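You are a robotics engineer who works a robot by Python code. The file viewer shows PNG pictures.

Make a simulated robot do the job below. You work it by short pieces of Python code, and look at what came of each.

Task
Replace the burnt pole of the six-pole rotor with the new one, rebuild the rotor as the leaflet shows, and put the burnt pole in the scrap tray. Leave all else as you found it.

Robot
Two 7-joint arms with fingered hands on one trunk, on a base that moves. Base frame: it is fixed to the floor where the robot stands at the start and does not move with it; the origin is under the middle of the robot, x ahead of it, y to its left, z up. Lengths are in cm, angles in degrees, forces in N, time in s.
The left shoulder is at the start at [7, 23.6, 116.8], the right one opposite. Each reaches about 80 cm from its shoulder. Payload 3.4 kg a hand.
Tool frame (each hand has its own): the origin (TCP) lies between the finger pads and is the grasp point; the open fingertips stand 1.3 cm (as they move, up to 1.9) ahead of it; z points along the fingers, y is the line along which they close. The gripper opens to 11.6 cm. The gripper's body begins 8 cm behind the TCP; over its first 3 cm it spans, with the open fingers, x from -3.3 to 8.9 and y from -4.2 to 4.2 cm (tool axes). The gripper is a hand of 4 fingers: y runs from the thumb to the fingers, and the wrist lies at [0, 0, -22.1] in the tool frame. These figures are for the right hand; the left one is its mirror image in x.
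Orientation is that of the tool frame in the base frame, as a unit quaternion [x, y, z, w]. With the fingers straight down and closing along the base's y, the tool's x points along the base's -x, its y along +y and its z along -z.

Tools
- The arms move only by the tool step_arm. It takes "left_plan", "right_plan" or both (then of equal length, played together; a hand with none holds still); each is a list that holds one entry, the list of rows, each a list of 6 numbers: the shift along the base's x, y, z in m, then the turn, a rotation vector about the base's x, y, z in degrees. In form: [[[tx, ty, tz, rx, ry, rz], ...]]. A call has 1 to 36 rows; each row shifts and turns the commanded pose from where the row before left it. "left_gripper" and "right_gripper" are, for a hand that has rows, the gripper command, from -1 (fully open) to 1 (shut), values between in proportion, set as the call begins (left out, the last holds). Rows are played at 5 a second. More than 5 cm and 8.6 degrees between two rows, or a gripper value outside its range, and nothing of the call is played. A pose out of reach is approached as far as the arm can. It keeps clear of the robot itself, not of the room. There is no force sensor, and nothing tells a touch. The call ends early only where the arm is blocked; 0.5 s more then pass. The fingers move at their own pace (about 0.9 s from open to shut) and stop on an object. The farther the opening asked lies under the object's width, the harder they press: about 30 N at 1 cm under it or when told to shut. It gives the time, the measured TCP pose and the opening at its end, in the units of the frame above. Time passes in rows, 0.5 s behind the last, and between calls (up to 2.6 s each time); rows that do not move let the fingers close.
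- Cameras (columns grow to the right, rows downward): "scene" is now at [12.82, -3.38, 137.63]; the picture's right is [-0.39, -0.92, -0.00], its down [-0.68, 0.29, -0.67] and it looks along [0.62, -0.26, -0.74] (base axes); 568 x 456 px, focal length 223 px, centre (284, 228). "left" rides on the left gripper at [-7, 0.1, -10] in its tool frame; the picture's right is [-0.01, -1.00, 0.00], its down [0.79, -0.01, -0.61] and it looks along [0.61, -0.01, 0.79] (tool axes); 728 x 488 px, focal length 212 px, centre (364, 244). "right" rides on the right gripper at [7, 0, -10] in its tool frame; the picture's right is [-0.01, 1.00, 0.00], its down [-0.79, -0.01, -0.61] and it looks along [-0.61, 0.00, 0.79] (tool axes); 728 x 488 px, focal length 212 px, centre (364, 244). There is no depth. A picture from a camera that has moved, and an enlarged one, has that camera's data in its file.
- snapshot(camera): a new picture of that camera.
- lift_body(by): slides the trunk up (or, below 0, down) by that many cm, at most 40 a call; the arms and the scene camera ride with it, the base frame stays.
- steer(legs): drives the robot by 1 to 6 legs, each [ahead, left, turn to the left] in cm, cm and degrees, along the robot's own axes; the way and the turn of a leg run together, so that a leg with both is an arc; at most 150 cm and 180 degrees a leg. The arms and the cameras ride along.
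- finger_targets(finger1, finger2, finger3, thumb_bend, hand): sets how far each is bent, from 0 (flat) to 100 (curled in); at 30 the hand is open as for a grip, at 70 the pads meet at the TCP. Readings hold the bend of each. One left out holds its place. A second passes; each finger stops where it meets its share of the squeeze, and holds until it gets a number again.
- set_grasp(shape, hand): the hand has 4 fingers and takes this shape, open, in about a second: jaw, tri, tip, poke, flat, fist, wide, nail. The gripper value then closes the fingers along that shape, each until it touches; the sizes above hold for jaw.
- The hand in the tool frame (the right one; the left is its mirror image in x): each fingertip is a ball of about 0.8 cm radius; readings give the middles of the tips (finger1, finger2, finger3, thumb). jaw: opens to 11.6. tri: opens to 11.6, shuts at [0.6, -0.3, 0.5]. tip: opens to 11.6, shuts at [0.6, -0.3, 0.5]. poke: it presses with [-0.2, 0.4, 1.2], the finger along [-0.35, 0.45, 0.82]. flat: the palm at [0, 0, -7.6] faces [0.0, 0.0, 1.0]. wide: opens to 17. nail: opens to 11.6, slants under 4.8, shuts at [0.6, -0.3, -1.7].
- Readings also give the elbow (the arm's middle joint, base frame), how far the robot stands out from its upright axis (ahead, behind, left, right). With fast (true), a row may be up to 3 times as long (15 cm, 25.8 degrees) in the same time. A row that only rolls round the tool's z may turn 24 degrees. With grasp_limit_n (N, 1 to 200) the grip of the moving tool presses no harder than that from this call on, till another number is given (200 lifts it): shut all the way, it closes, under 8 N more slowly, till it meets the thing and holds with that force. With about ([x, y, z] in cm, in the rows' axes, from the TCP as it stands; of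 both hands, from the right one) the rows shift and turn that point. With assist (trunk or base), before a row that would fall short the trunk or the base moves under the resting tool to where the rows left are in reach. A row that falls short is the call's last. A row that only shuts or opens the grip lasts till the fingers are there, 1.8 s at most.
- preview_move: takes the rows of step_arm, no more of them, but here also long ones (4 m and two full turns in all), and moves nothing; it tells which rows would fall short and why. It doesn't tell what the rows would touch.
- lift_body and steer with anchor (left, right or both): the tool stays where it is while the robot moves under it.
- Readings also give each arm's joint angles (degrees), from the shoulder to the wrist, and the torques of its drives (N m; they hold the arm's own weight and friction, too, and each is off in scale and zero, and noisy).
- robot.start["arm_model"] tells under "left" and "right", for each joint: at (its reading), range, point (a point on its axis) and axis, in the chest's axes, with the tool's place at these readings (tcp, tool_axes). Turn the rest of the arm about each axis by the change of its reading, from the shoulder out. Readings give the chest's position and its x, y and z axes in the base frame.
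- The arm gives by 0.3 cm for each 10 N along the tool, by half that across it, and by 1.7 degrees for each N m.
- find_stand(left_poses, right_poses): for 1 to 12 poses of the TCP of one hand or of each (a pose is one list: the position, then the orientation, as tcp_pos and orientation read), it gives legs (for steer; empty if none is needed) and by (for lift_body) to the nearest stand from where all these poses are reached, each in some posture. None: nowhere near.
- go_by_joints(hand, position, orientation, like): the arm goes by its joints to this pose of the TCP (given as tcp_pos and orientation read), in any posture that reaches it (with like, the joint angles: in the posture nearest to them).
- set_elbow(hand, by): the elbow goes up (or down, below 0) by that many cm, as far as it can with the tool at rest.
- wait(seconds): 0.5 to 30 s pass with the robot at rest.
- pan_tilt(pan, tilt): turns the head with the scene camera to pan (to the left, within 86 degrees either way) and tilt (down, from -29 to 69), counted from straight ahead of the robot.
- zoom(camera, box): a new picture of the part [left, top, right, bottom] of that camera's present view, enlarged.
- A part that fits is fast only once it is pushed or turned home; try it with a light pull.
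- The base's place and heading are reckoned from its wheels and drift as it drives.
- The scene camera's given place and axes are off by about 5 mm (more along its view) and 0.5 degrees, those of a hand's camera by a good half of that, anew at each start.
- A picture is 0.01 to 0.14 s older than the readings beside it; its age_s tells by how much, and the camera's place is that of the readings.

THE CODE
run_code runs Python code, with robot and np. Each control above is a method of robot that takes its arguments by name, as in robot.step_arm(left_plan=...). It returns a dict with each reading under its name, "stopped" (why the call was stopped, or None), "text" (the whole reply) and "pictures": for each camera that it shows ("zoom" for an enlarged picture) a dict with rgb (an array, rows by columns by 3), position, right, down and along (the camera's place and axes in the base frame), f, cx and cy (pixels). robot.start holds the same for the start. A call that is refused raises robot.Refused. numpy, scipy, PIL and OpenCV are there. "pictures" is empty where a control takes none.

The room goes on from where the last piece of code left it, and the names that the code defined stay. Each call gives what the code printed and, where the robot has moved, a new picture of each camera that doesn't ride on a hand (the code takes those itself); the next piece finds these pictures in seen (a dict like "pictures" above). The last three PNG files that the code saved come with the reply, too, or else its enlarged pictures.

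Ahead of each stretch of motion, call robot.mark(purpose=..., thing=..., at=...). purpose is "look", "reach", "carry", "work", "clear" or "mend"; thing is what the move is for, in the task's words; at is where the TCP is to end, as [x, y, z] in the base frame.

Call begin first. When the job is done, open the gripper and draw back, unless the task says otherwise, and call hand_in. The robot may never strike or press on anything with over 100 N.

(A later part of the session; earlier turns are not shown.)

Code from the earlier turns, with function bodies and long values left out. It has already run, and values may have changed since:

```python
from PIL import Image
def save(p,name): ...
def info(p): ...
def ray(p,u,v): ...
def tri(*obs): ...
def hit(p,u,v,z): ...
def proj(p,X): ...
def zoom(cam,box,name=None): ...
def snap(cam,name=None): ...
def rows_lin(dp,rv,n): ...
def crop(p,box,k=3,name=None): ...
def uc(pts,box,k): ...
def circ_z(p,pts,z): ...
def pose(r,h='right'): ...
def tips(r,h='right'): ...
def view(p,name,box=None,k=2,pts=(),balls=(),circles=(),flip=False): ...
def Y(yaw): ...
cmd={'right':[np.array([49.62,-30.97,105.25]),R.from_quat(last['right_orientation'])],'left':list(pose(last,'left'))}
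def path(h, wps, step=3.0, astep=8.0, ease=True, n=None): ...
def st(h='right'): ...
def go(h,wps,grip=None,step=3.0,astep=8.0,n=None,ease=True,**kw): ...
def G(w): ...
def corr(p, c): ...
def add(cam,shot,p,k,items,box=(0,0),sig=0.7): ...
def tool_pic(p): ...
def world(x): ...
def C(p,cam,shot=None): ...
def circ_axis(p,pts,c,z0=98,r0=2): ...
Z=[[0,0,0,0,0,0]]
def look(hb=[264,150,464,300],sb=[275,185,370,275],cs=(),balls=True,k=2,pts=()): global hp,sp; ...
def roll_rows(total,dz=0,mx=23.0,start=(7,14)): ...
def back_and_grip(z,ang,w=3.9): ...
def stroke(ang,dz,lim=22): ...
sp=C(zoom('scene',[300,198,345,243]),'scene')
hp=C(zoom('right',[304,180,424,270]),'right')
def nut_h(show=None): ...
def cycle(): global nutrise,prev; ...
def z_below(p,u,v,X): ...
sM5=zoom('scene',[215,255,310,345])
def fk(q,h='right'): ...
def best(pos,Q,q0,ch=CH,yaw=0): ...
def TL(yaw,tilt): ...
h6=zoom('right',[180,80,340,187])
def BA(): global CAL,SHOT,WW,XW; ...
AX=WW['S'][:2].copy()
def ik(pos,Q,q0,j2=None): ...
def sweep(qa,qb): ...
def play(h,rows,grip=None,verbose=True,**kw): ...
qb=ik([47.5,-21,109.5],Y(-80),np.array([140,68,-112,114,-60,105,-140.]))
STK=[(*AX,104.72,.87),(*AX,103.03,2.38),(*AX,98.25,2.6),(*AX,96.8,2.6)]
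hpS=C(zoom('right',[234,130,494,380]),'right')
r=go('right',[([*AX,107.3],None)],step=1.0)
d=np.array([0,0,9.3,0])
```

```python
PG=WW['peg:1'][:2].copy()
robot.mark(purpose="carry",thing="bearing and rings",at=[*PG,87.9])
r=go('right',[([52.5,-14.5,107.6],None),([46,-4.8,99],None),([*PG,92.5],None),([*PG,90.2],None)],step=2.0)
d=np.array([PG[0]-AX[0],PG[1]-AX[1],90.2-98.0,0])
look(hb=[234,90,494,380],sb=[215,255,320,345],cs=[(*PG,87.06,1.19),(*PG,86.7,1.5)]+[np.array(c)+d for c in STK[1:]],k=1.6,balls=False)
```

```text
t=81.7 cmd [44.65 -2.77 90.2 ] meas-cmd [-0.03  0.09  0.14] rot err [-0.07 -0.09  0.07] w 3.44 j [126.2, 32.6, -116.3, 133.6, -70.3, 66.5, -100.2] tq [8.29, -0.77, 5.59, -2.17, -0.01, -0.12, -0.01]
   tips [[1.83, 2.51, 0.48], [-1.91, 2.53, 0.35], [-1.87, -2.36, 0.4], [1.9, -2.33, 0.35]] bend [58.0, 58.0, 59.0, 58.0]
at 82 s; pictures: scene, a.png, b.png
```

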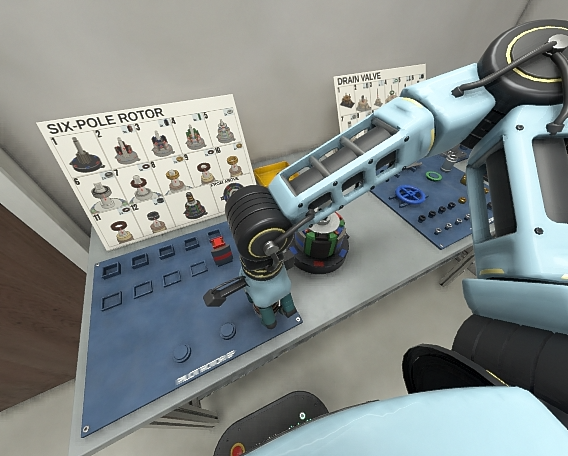

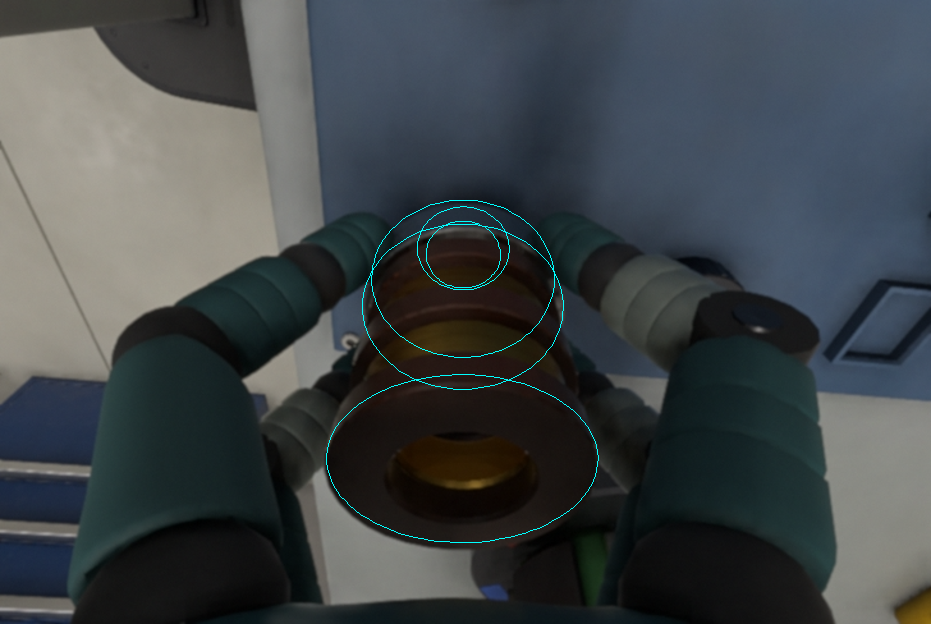

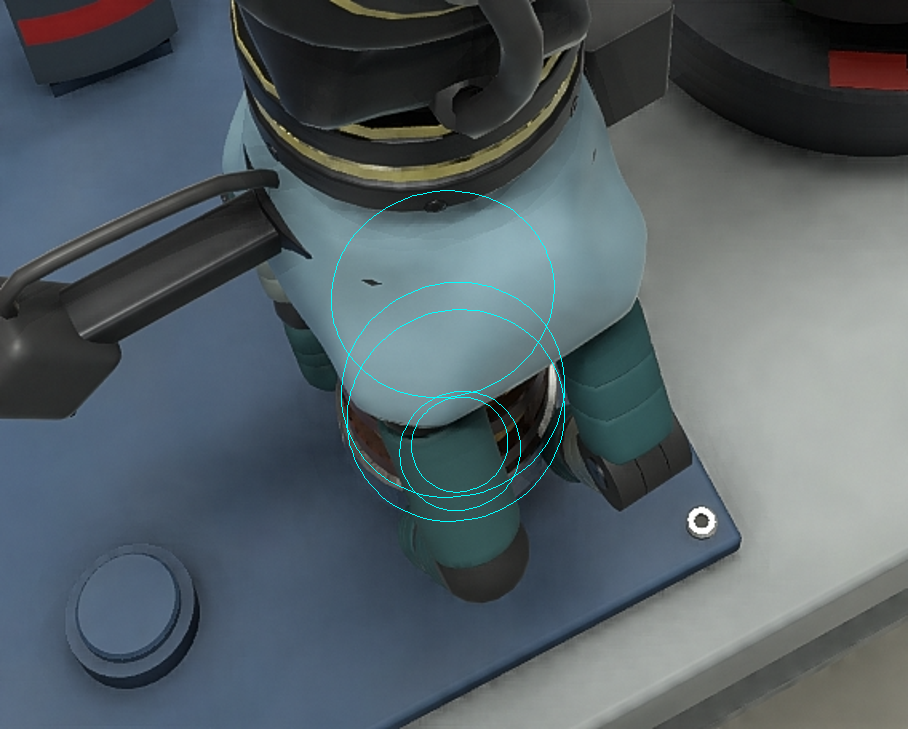

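```python
print(proj(hp,WW['M1'])*1.28,'seen (350,341)',hit(hp,350/1.28,341/1.28,WW['M1'][2])-WW['M1'])
print(proj(sp,WW['M1'])*1.6,'seen (701,521)',hit(sp,701/1.6,521/1.6,WW['M1'][2])-WW['M1'])
pc5=C(sM5,'scene','s5')
print('peg step',circ_axis(pc5,uc([(516,615),(545,668),(578,677),(615,660),(637,612)],(0,0),1.8),PG))
print('peg foot',circ_axis(pc5,uc([(530,667),(578,690),(622,668)],(0,0),1.8),PG))
pc6=C(h6,'right','h6')
print('peg top',circ_axis(pc6,uc([(395,228),(465,146),(592,280),(520,362)],(0,0),1.3),PG),'step',circ_axis(pc6,uc([(378,200),(475,103),(637,290),(545,387),(570,155)],(0,0),1.3),PG))
# the held bearing against the tool, in the hand camera
print('ins3 top centre',circ_z(hp,uc([(326,460),(463,376),(598,462),(463,548),(365,400),(560,402)],(0,0),1.28),103.03-7.8+0.1), hp['position'])
```

```text
[350.83543277 339.22200721] seen (350,341) [-0.03419656 -0.09716328  0.00370019]
[702.3451361  521.06445175] seen (701,521) [0.01580344 0.03283672 0.00370019]
peg step (array([86.83,  1.47]), 0.038)
peg foot (array([85.73,  1.44]), 0.022)
peg top (array([103.97,   7.39]), 0.0) step (array([103.97,   7.39]), 0.0)
ins3 top centre (array([44.634, -2.746,  2.401]), np.float64(0.048)) [ 43.53986688   4.0838701  100.1766294 ]
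at 82 s; pictures: none, as the robot has not moved
```

```python
r=go('right',[([PG[0],PG[1]-0.06,87.85],None)],step=0.6)
d=np.array([PG[0]-AX[0],PG[1]-AX[1],-10.0,0])
look(hb=[234,130,494,380],sb=[225,270,320,346],cs=[np.array(c)+d for c in STK[1:]],k=1.3,balls=False)
```

```text
t=83.3 cmd [44.65 -2.83 87.85] meas-cmd [0.02 0.12 0.02] rot err [-0.07 -0.09  0.07] w 3.44 j [124.4, 30.9, -119.7, 133.8, -74.4, 63.2, -98.7] tq [8.94, -0.56, 5.61, -1.56, -0.04, -0.18, -0.01]
   tips [[1.83, 2.51, 0.48], [-1.91, 2.53, 0.35], [-1.87, -2.36, 0.4], [1.9, -2.33, 0.35]] bend [58.0, 58.0, 59.0, 58.0]
at 83 s; pictures: scene, a.png, b.png
```

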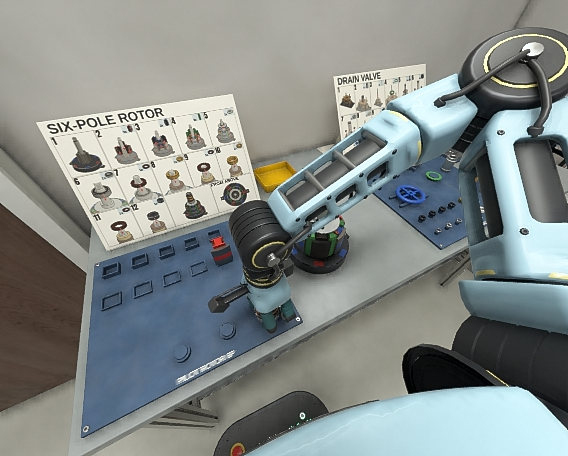

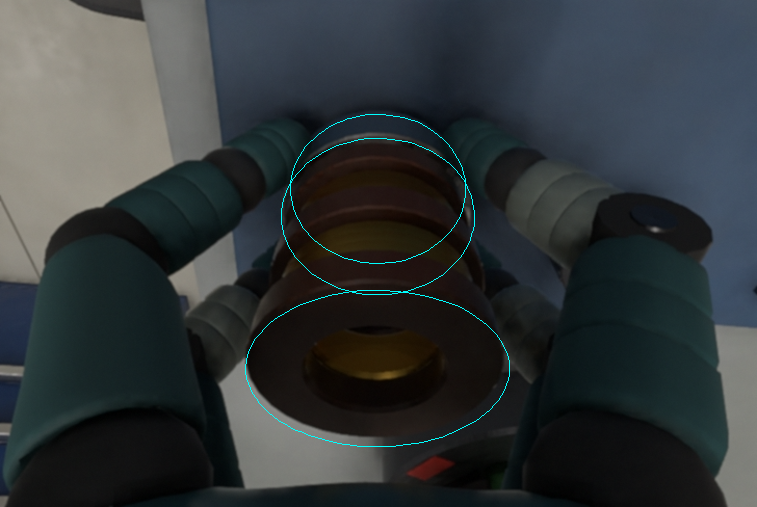

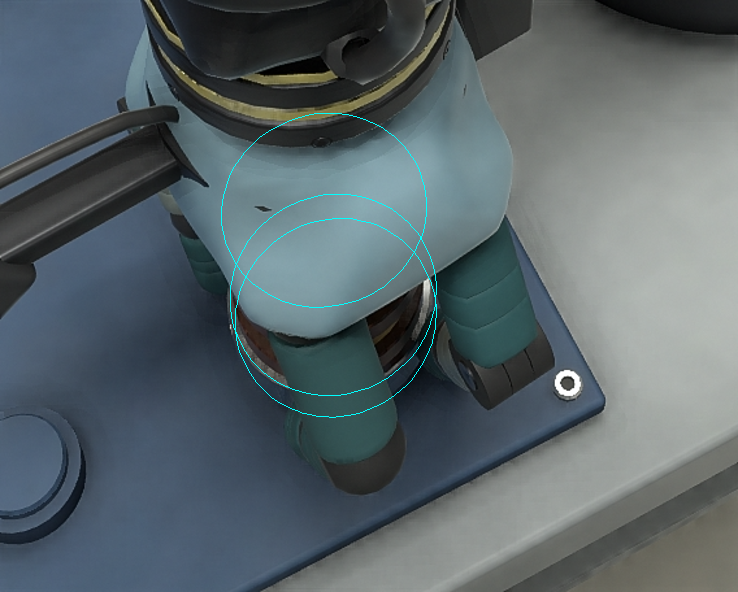

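```python
r=go('right',[([PG[0],PG[1]-0.06,87.65],None)],step=0.6)
robot.mark(purpose="clear",thing="bearing and rings",at=[*PG,97])
r=play('right',Z+Z,G(6.0))
look(hb=[234,130,494,380],sb=[225,270,320,346],cs=[np.array(c)+d for c in STK[1:]],k=1.3,balls=False)
Image.open('a.png').save('c.png')
r=go('right',[([PG[0],PG[1]-0.06,97],None)],step=2.5)
look(hb=[264,100,464,300],sb=[225,270,320,346],cs=[np.array(c)+d for c in STK[1:]],k=1.3,balls=False)
```

```text
t=83.8 cmd [44.65 -2.83 87.65] meas-cmd [0.   0.13 0.19] rot err [ 0.01 -0.16  0.14] w 3.44 j [124.4, 30.8, -119.7, 133.8, -74.6, 63.1, -98.5] tq [6.68, -1.09, 4.51, -0.92, 0.27, -0.39, 0.01]
   tips [[1.83, 2.51, 0.48], [-1.91, 2.53, 0.35], [-1.87, -2.36, 0.4], [1.9, -2.33, 0.35]] bend [58.0, 58.0, 59.0, 58.0]
t=85.9 cmd [44.65 -2.83 87.65] meas-cmd [ 0.05  0.03 -0.07] rot err [-0.07 -0.09  0.14] w 6.01 j [124.1, 30.9, -120.0, 133.8, -74.9, 63.0, -98.6] tq [8.19, -0.08, 4.59, -1.46, 0.0, -0.03, -0.08]
   tips [[1.92, 3.84, 0.52], [-1.87, 3.88, 0.37], [-1.96, -3.76, 0.47], [1.87, -3.78, 0.4]] bend [49.0, 49.0, 49.0, 49.0]
t=87.4 cmd [44.65 -2.83 97.  ] meas-cmd [-0.02  0.02  0.1 ] rot err [ 0.09 -0.07  0.14] w 6.01 j [132.4, 36.0, -108.8, 130.6, -58.7, 75.2, -105.3] tq [7.85, -1.1, 5.25, -2.91, 0.12, 0.01, -0.08]
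   tips [[1.92, 3.84, 0.52], [-1.87, 3.88, 0.37], [-1.96, -3.76, 0.47], [1.87, -3.78, 0.4]] bend [49.0, 49.0, 49.0, 49.0]
at 87 s; pictures: scene, c.png, a.png, b.png
```

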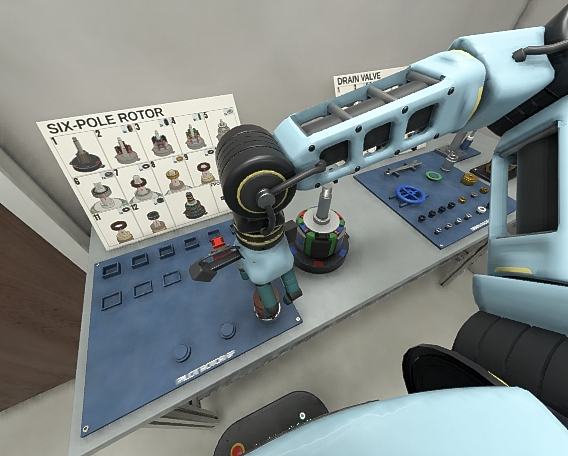

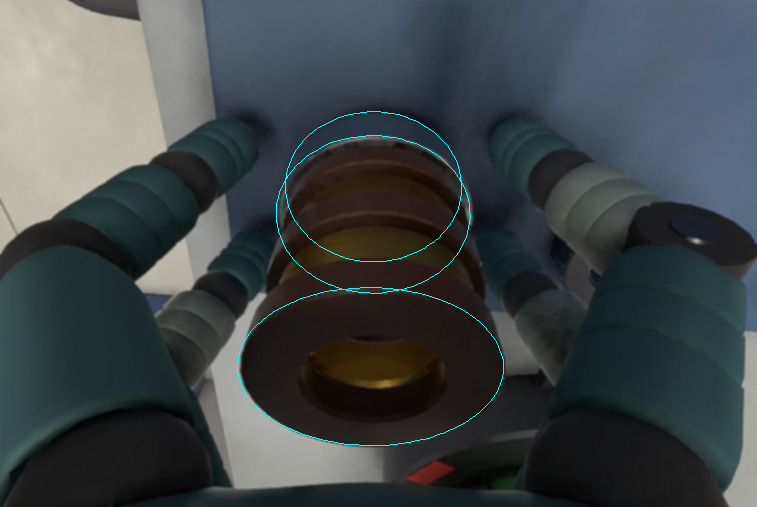

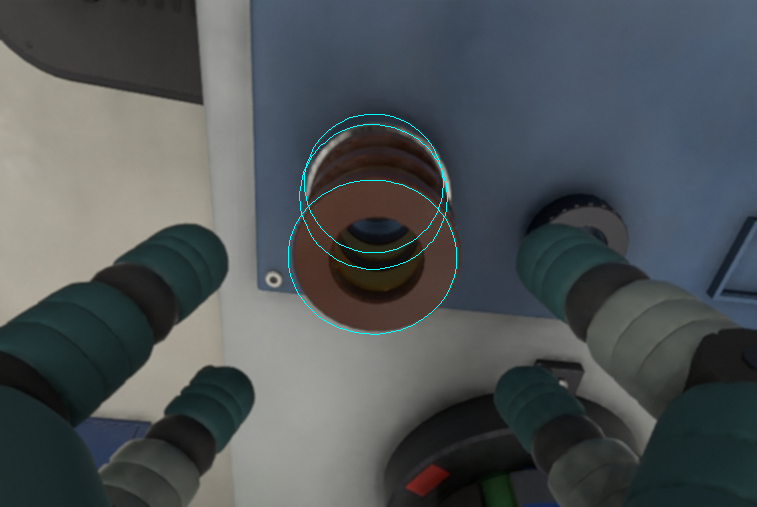

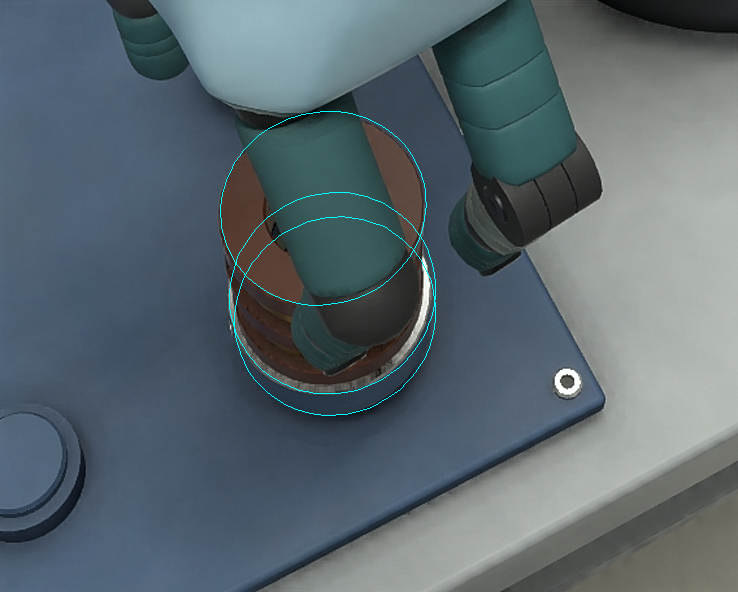

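```python
STACK_POSE=np.array([PG[0],PG[1]-0.03,87.87])
robot.mark(purpose="reach",thing="end plate",at=[*AX,96.9])
r=robot.set_grasp(shape='tip',hand='right'); last=r; st()
sp=C(zoom('scene',[290,185,350,255]),'scene'); view(sp,'b.png',k=1.8,circles=[(*AX,96.8,1.85),(*AX,95.52,4.06)])
hp=C(snap('right'),'right'); view(hp,'a.png',k=1.3,balls=tips(last))
```

```text
t=88.3 cmd [44.65 -2.83 97.  ] meas-cmd [-0.01  0.02  0.11] rot err [-0.07 -0.09  0.14] w 11.47 j [132.4, 35.9, -108.8, 130.6, -58.7, 75.2, -105.3] tq [7.44, -0.69, 4.82, -2.74, 0.05, -0.03, -0.03]
   tips [[1.91, 6.52, 0.48], [-1.97, 6.5, 0.49], [-1.92, -6.59, 0.49], [1.76, -6.59, 0.38]] bend [31.0, 31.0, 30.0, 31.0]
at 88 s; pictures: scene, b.png, a.png
```

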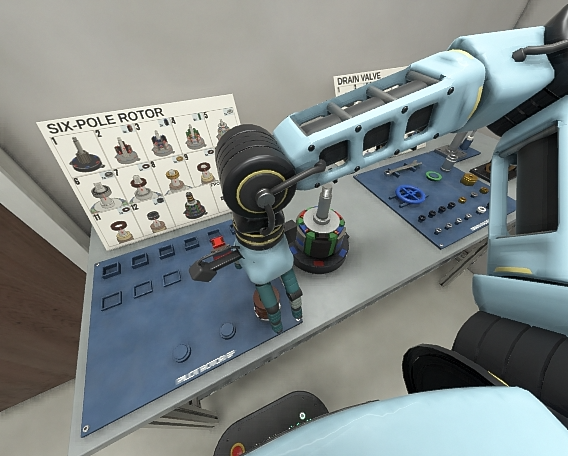

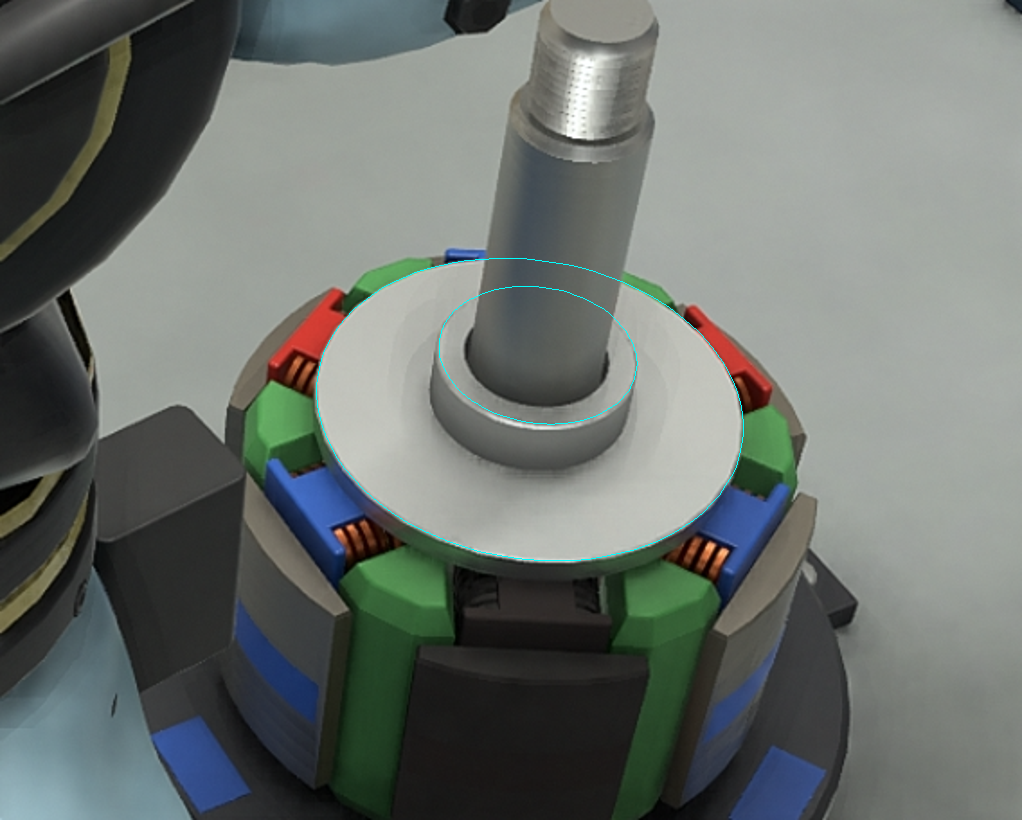

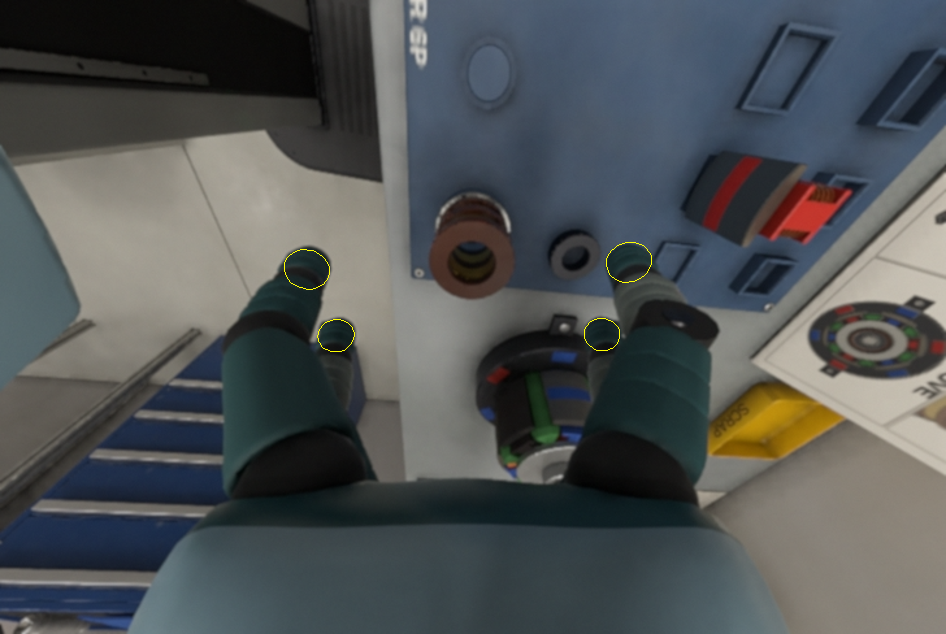

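```python
def camdir(yaw): return np.array([-np.cos(np.radians(yaw)),-np.sin(np.radians(yaw)),0])
QP=TL(-80,35); print(QP.apply([0,0,1]),QP.apply([1,0,0]),camdir(-80))
pre=np.r_[AX,101.0]+camdir(-80)*4.5
robot.mark(purpose="reach",thing="end plate",at=[*AX,97.3])
r=go('right',[([49.5,-8,101.5],TL(-80,15)),(pre,QP)],grip=G(5.6),step=3)
look(hb=[234,100,494,350],sb=[255,150,365,270],k=1.4)
```

```text
[ 0.0996005  -0.56486252 -0.81915204] [-0.14224426  0.80670728 -0.57357644] [-0.17364818  0.98480775  0.        ]
t=90.2 cmd [ 55.09 -15.71 101.  ] meas-cmd [-0.06  0.05  0.03] rot err [ 0.14  0.24 -0.12] w 5.54 j [136.6, 28.9, -121.6, 114.3, -72.1, 101.4, -120.9] tq [8.47, -1.15, 4.66, -3.12, -0.22, 0.41, -0.03]
   tips [[1.9, 3.58, 0.48], [-1.89, 3.58, 0.5], [-1.88, -3.54, 0.54], [1.78, -3.6, 0.48]] bend [51.0, 51.0, 51.0, 51.0]
at 90 s; pictures: scene, a.png, b.png
```

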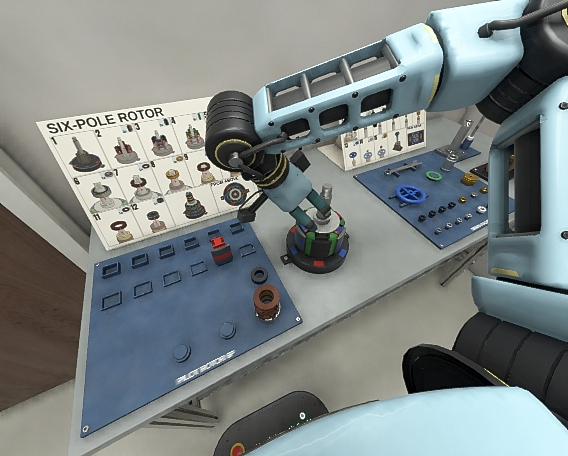

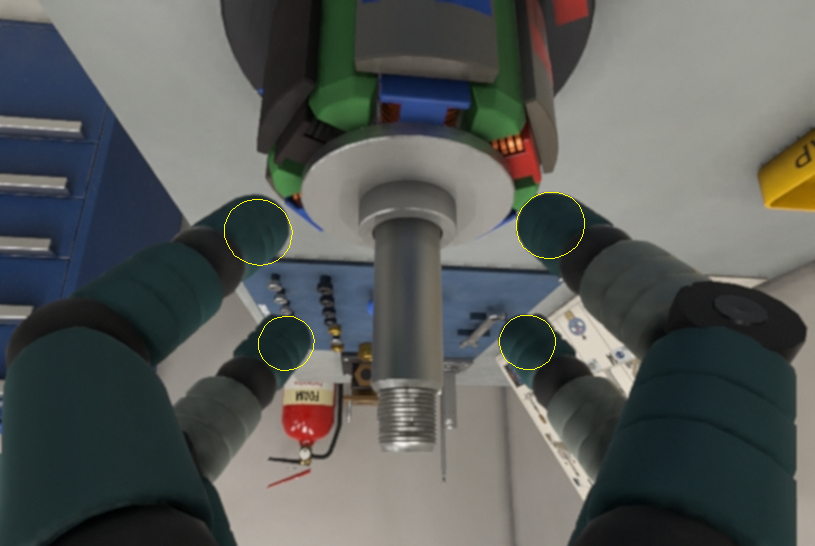

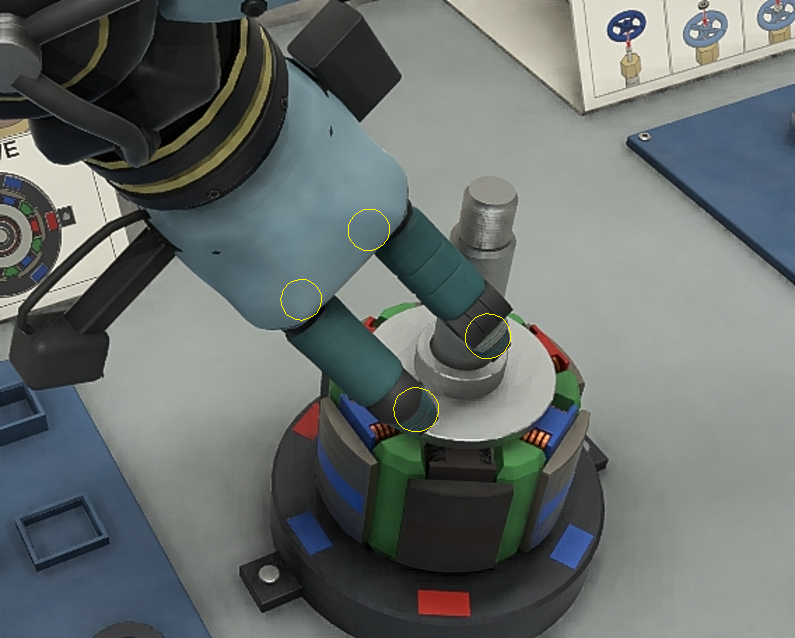

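```python
PIN=np.array([1.87,0,0.45])
def tcp_for(p,Q,pin=PIN): return np.array(p,float)-Q.apply(pin)
tg=tcp_for([*AX,96.45],QP); print(tg)
robot.mark(purpose="reach",thing="end plate",at=[float(x) for x in tg])
r=go('right',[(tg+[0,0,1.2],None),(tg,None)],step=1.6)
PL=[(*AX,96.8,1.88),(*AX,95.52,4.06)]
look(hb=[264,140,464,340],sb=[275,170,365,260],k=1.4,cs=PL)
print(np.round(tips(last),2))
```

```text
[ 56.09653948 -21.39119805  97.89120636]
t=91.8 cmd [ 56.1  -21.39  97.89] meas-cmd [ 0.05 -0.15  0.15] rot err [-0.11  0.11 -0.17] w 5.54 j [136.0, 38.1, -128.5, 118.5, -81.4, 98.3, -124.9] tq [7.65, -1.86, 4.6, -2.03, 0.04, -0.04, -0.13]
   tips [[1.9, 3.58, 0.48], [-1.89, 3.58, 0.5], [-1.96, -3.64, 0.4], [1.78, -3.6, 0.48]] bend [51.0, 51.0, 51.0, 51.0]
[[ 59.46 -19.67  96.55]
 [ 59.99 -22.74  98.71]
 [ 52.88 -23.97  98.85]
 [ 52.4  -20.99  96.63]]
at 92 s; pictures: scene, a.png, b.png
```

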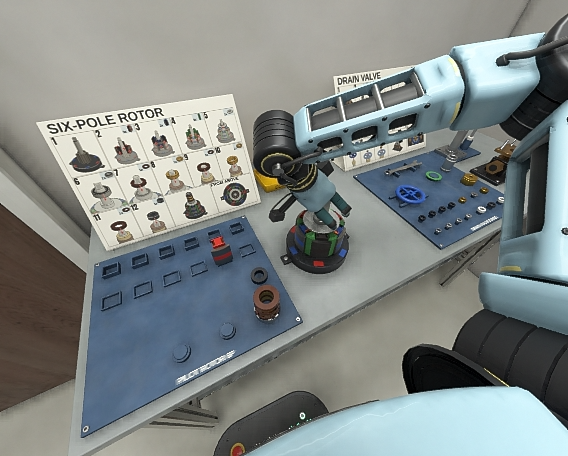

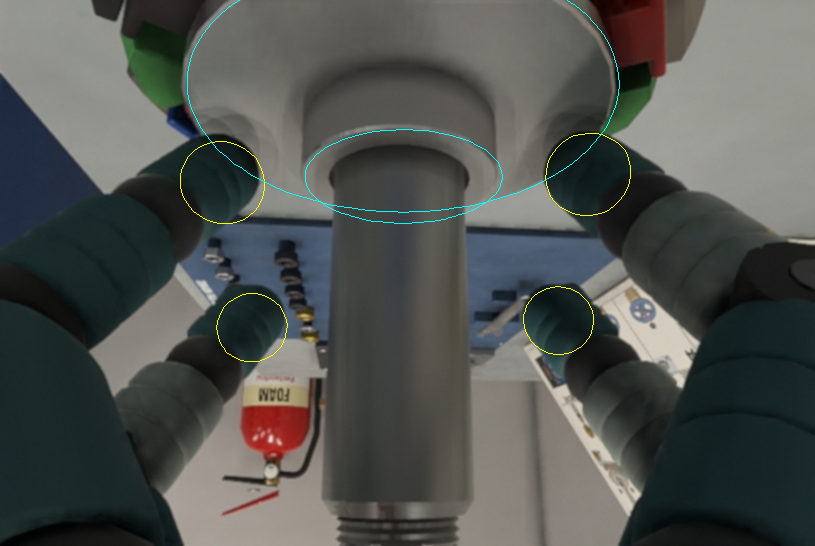

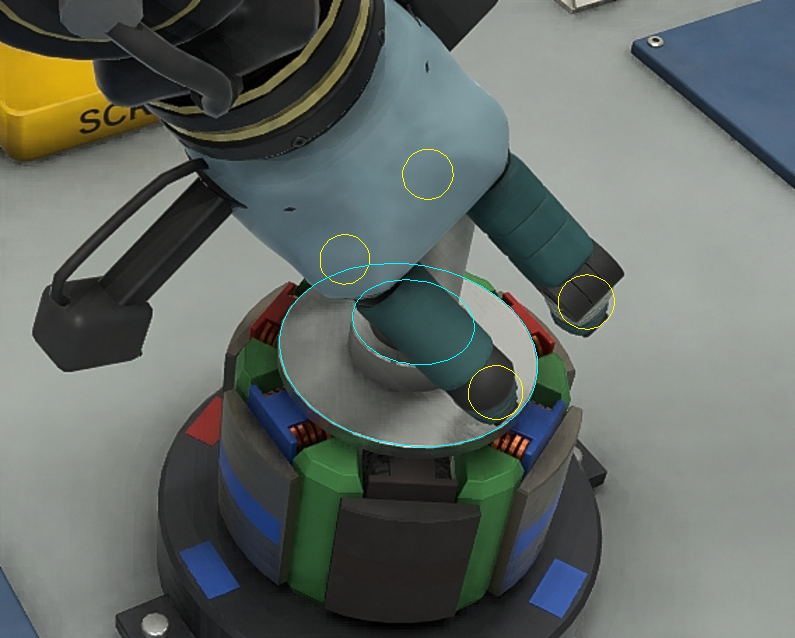

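```python
r=play('right',[[0,0.001,-0.001,0,0,0]],None,grasp_limit_n=15)
r=robot.finger_targets(finger1=70,thumb_bend=70,hand='right'); last=r; st()
look(hb=[264,140,464,340],sb=[275,170,365,260],k=1.4,cs=PL)
print(np.round(tips(last),2))
```

```text
t=92.2 cmd [ 56.1  -21.29  97.79] meas-cmd [ 0.03 -0.2   0.23] rot err [ 0.06 -0.03 -0.12] w 5.56 j [135.9, 38.0, -128.5, 118.5, -81.4, 98.2, -124.7] tq [6.72, -2.47, 4.83, -2.03, 0.36, -0.31, -0.07]
   tips [[1.9, 3.58, 0.48], [-1.89, 3.58, 0.5], [-1.96, -3.64, 0.4], [1.78, -3.6, 0.48]] bend [51.0, 51.0, 51.0, 51.0]
t=93.1 cmd [ 56.1  -21.29  97.79] meas-cmd [0.05 0.   0.31] rot err [ 0.2   0.19 -0.01] w 4.76 j [135.9, 37.9, -128.3, 118.1, -81.1, 98.4, -125.1] tq [6.57, -1.76, 3.62, -1.4, 0.48, -0.29, 0.01]
   tips [[1.85, 3.26, 0.64], [-1.89, 3.58, 0.5], [-1.96, -3.64, 0.4], [1.79, -2.94, 0.63]] bend [53.0, 51.0, 51.0, 58.0]
[[ 59.16 -19.59  96.51]
 [ 60.   -22.48  98.76]
 [ 52.89 -23.73  98.9 ]
 [ 53.06 -20.71  96.57]]
at 93 s; pictures: scene, a.png, b.png
```

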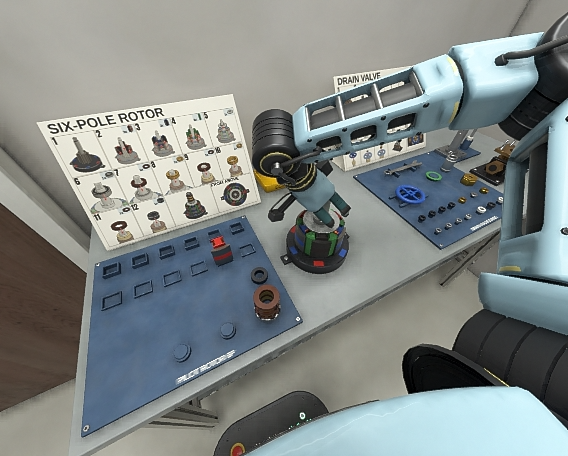

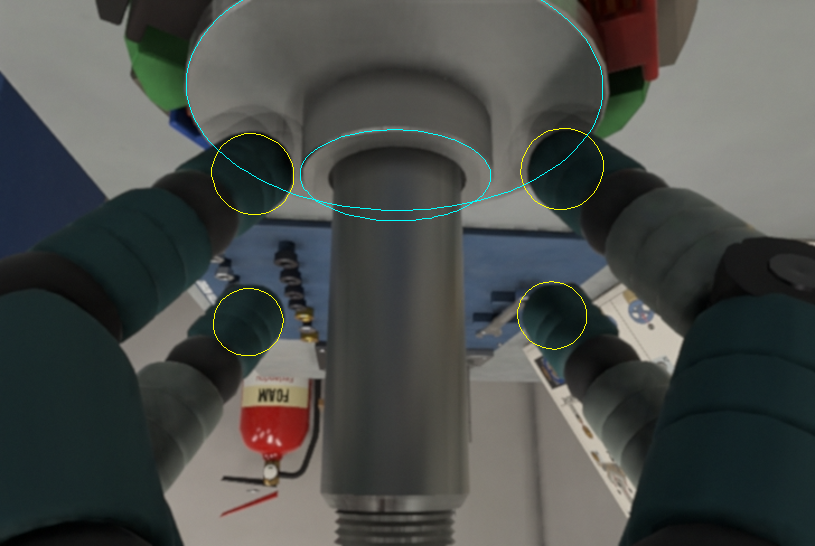

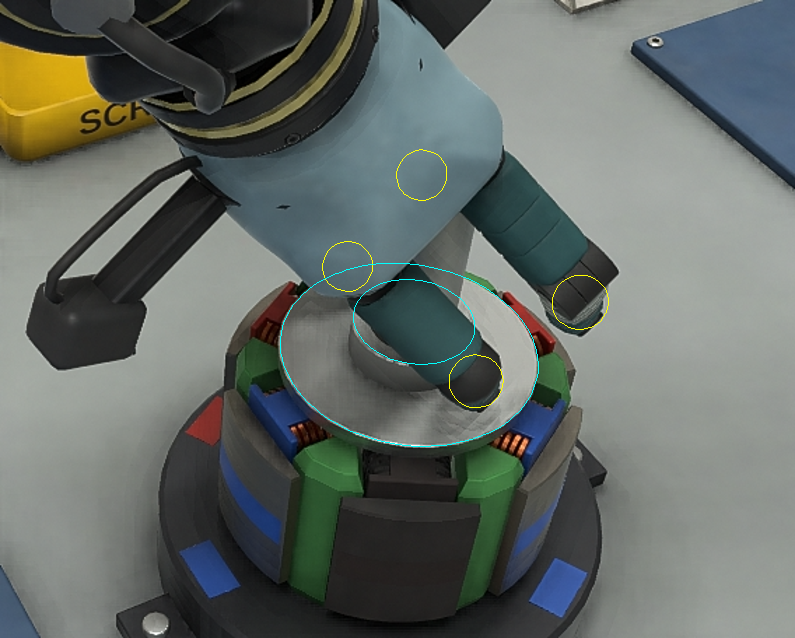

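```python
r=play('right',[[0,0,0.004,0,0,0],[0]*6,[0]*6],None)
look(hb=[284,150,444,290],sb=[275,170,365,260],k=1.4,cs=PL)
print(np.round(tips(last),2))
```

```text
t=94.1 cmd [ 56.1  -21.29  98.19] meas-cmd [0.14 0.12 0.08] rot err [0.06 0.02 0.03] w 4.82 j [136.1, 37.9, -128.2, 118.3, -81.0, 98.6, -125.0] tq [9.56, -1.6, 5.05, -2.31, -0.26, 0.41, -0.08]
   tips [[1.87, 3.19, 0.66], [-1.89, 3.58, 0.5], [-1.96, -3.64, 0.4], [1.88, -3.18, 0.72]] bend [54.0, 51.0, 51.0, 57.0]
[[ 59.18 -19.48  96.66]
 [ 60.09 -22.35  98.94]
 [ 52.98 -23.61  99.07]
 [ 52.91 -20.61  96.6 ]]
at 94 s; pictures: scene, a.png, b.png
```

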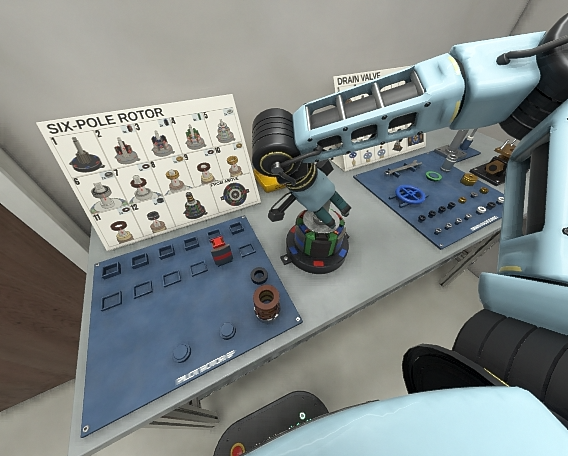

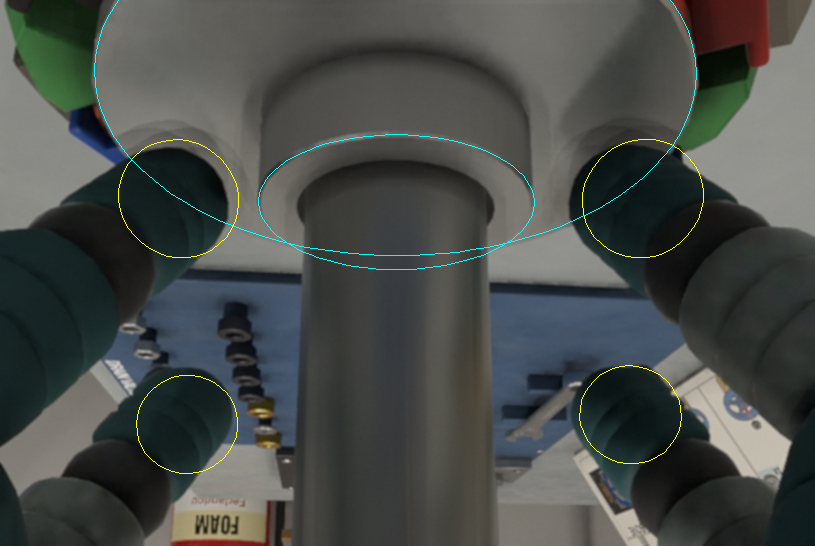

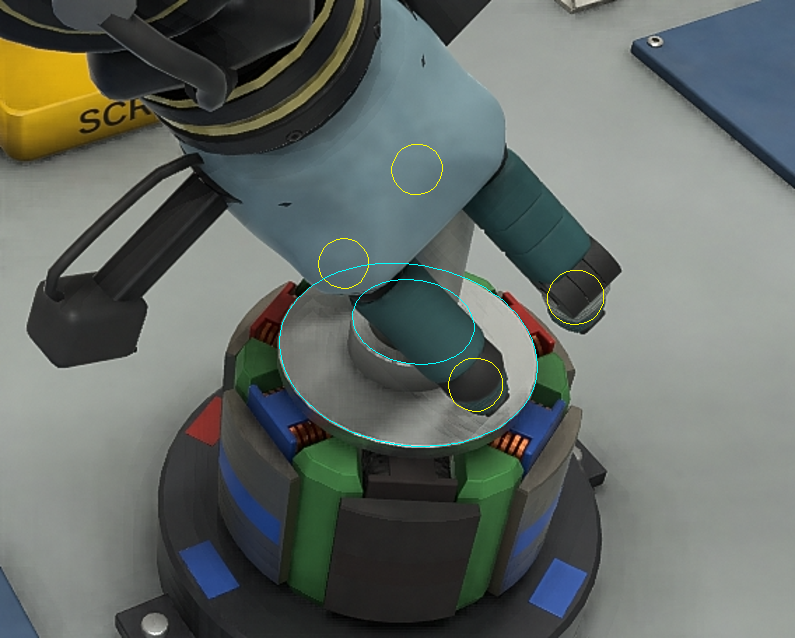

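```python
r=robot.finger_targets(finger1=70,thumb_bend=70,hand='right'); last=r; st()
look(hb=[284,150,444,290],sb=[275,170,365,260],k=1.4,cs=PL)
print(np.round(tips(last),2))
```

```text
t=94.9 cmd [ 56.1  -21.29  98.19] meas-cmd [-0.11 -0.02  0.14] rot err [0.09 0.28 0.04] w 3.42 j [136.1, 38.0, -128.2, 118.3, -80.9, 98.7, -125.2] tq [8.33, -2.57, 5.45, -3.7, -1.07, -0.48, 0.03]
   tips [[1.9, 2.66, 0.78], [-1.89, 3.58, 0.5], [-1.96, -3.64, 0.4], [1.89, -2.14, 0.77]] bend [56.0, 51.0, 51.0, 65.0]
[[ 58.41 -19.75  96.59]
 [ 59.84 -22.49  98.98]
 [ 52.73 -23.75  99.14]
 [ 53.68 -20.59  96.63]]
at 95 s; pictures: scene, a.png, b.png
```

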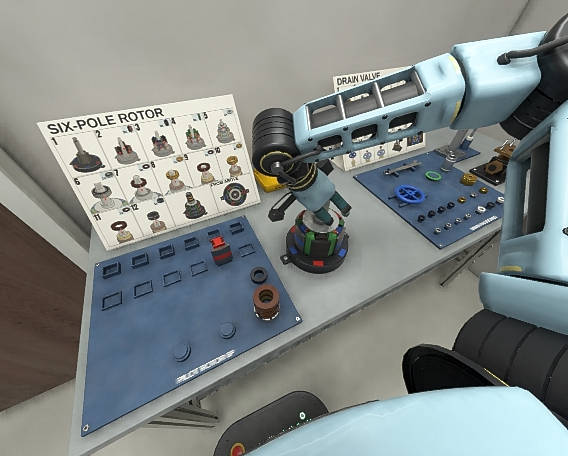

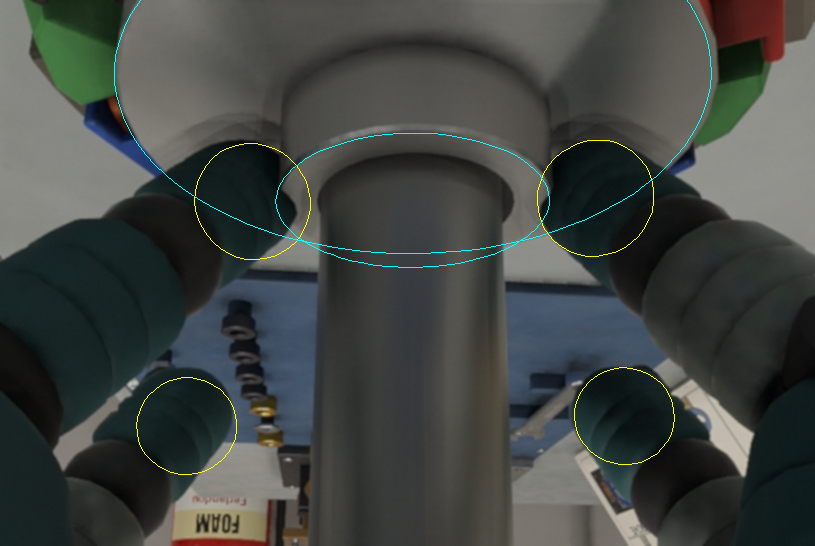

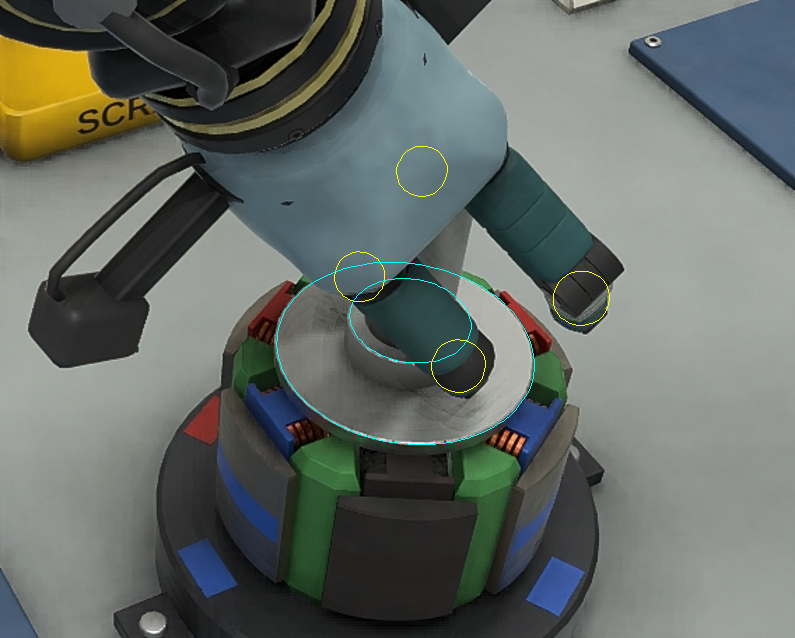

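```python
robot.mark(purpose="carry",thing="end plate",at=[53,7,88.5])
c0=cmd['right'][0].copy()
r=go('right',[(c0+[-0.12,-0.02,2.0],None)],step=0.7)
look(hb=[264,120,464,300],sb=[275,170,365,260],k=1.4,cs=[np.array(c)+[0,0,1.9,0] for c in PL])
print(np.round(tips(last),2))
```

```text
t=96.2 cmd [ 55.98 -21.31 100.19] meas-cmd [-0.19 -0.07 -0.02] rot err [0.09 0.28 0.04] w 3.42 j [138.0, 38.7, -126.9, 117.9, -79.4, 100.8, -126.8] tq [10.45, -1.93, 5.55, -3.97, -1.03, 0.43, 0.0]
   tips [[1.96, 2.82, 0.74], [-1.89, 3.58, 0.5], [-1.96, -3.64, 0.4], [1.91, -2.1, 0.81]] bend [55.0, 51.0, 51.0, 65.0]
[[ 58.35 -19.72  98.43]
 [ 59.64 -22.56 100.82]
 [ 52.53 -23.82 100.98]
 [ 53.52 -20.66  98.42]]
at 96 s; pictures: scene, a.png, b.png
```

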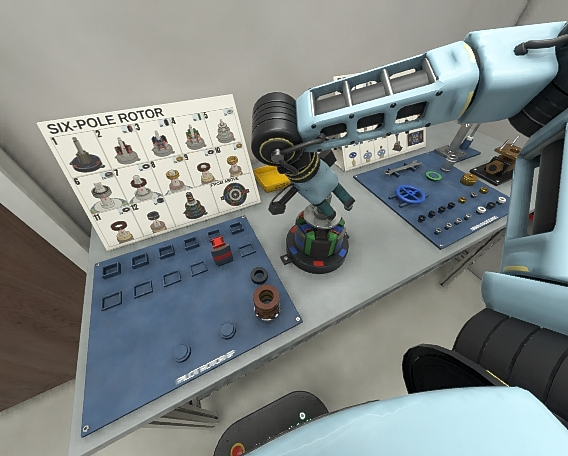

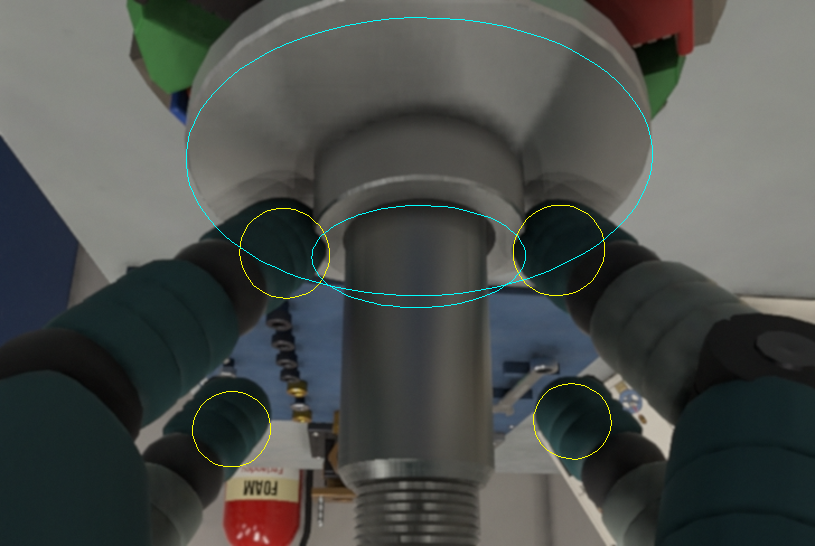

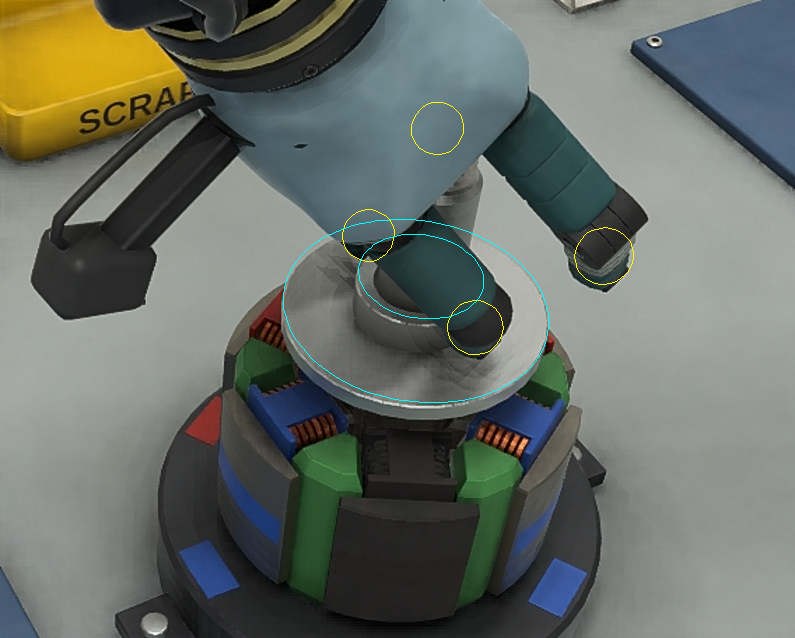

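```python
robot.mark(purpose="mend",thing="end plate",at=[56.1,-21.33,97.95])
r=go('right',[([56.05,-21.31,98.75],None)],step=0.7,verbose=False)
r=play('right',Z,G(4.8),verbose=False)
r=go('right',[([56.1,-21.33,97.97],None)],step=0.7)
r=play('right',Z,1,grasp_limit_n=25)
look(hb=[264,120,464,300],sb=[275,170,365,260],k=1.4,cs=PL)
print(np.round(tips(last),2))
```

```text
t=99.6 cmd [ 56.1  -21.33  97.97] meas-cmd [ 0.   -0.06  0.09] rot err [ 0.05  0.13 -0.17] w 4.79 j [136.7, 37.8, -129.0, 118.6, -80.8, 98.0, -124.9] tq [8.55, -1.84, 4.92, -2.53, -0.31, 0.31, 0.0]
   tips [[1.85, 3.26, 0.51], [-1.9, 3.17, 0.51], [-1.88, -3.17, 0.52], [1.93, -3.34, 0.52]] bend [53.0, 53.0, 53.0, 53.0]
t=100.5 cmd [ 56.1  -21.33  97.97] meas-cmd [-0.01 -0.02  0.13] rot err [0.06 0.02 0.03] w 2.86 j [136.7, 37.8, -129.0, 118.6, -80.8, 98.0, -125.0] tq [8.29, -1.68, 4.59, -2.42, -0.13, 0.14, -0.08]
   tips [[1.83, 2.69, 0.53], [-1.9, 2.22, 0.49], [-1.86, -2.06, 0.51], [1.81, -2.43, 0.56]] bend [57.0, 60.0, 61.0, 60.0]
[[ 58.53 -19.7   96.62]
 [ 58.6  -22.77  98.79]
 [ 54.38 -23.5   98.75]
 [ 53.49 -20.63  96.6 ]]
at 101 s; pictures: scene, a.png, b.png
```

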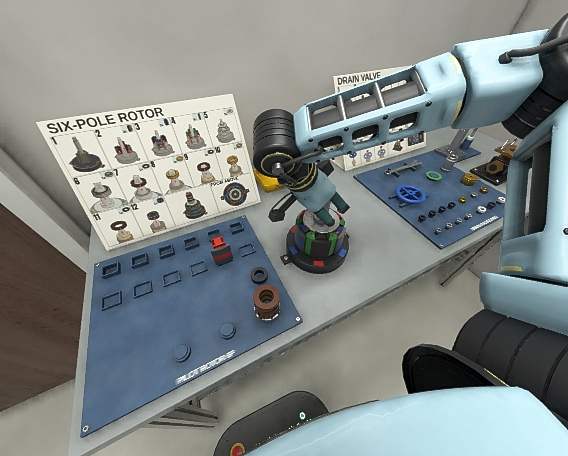

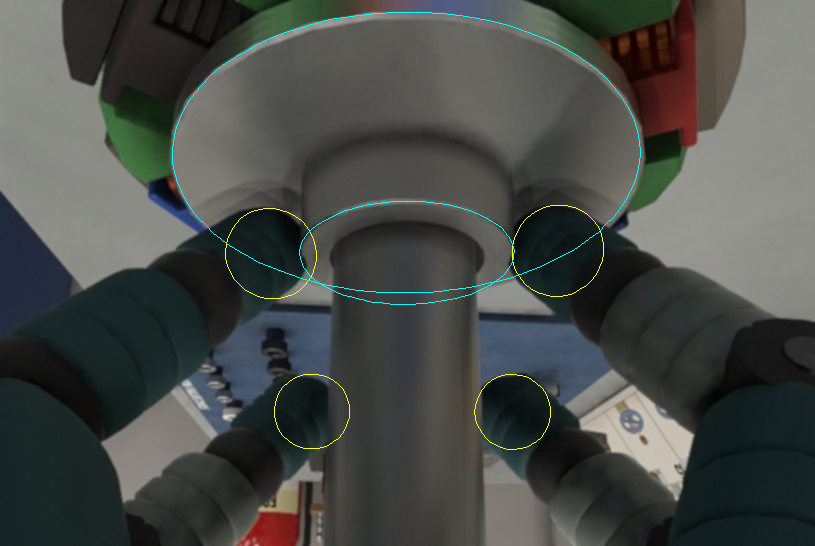

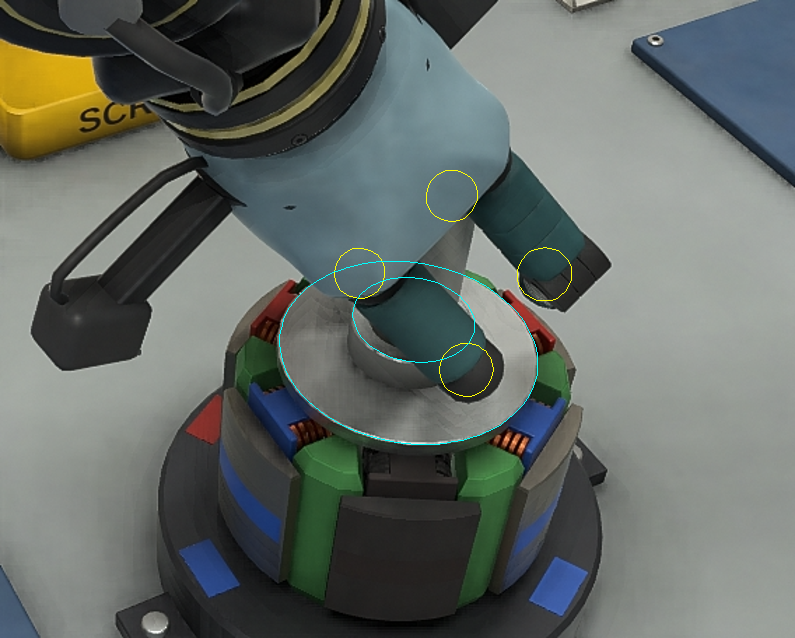

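```python
robot.mark(purpose="carry",thing="end plate",at=[53,7,88.5])
c0=cmd['right'][0].copy()
r=play('right',Z+path('right',[(c0+[0,0,2.0],None)],step=0.7))
look(hb=[264,120,464,300],sb=[275,170,365,260],k=1.4,cs=[np.array(c)+[0,0,1.95,0] for c in PL])
print(np.round(tips(last),2))
```

```text
t=102.2 cmd [ 56.1  -21.33  99.97] meas-cmd [0.15 0.08 0.16] rot err [ 0.04  0.17 -0.02] w 1.38 j [138.4, 38.1, -127.5, 117.5, -79.2, 100.2, -126.8] tq [9.0, -2.45, 5.26, -3.06, -0.31, 0.71, -0.04]
   tips [[1.89, 1.69, 0.41], [-1.89, 0.64, 0.41], [-1.85, -0.44, 0.49], [1.78, -1.85, 0.25]] bend [64.0, 71.0, 72.0, 62.0]
[[ 57.68 -19.66  98.71]
 [ 57.19 -22.9  100.87]
 [ 56.13 -23.1  100.79]
 [ 54.2  -20.27  98.91]]
at 102 s; pictures: scene, a.png, b.png
```

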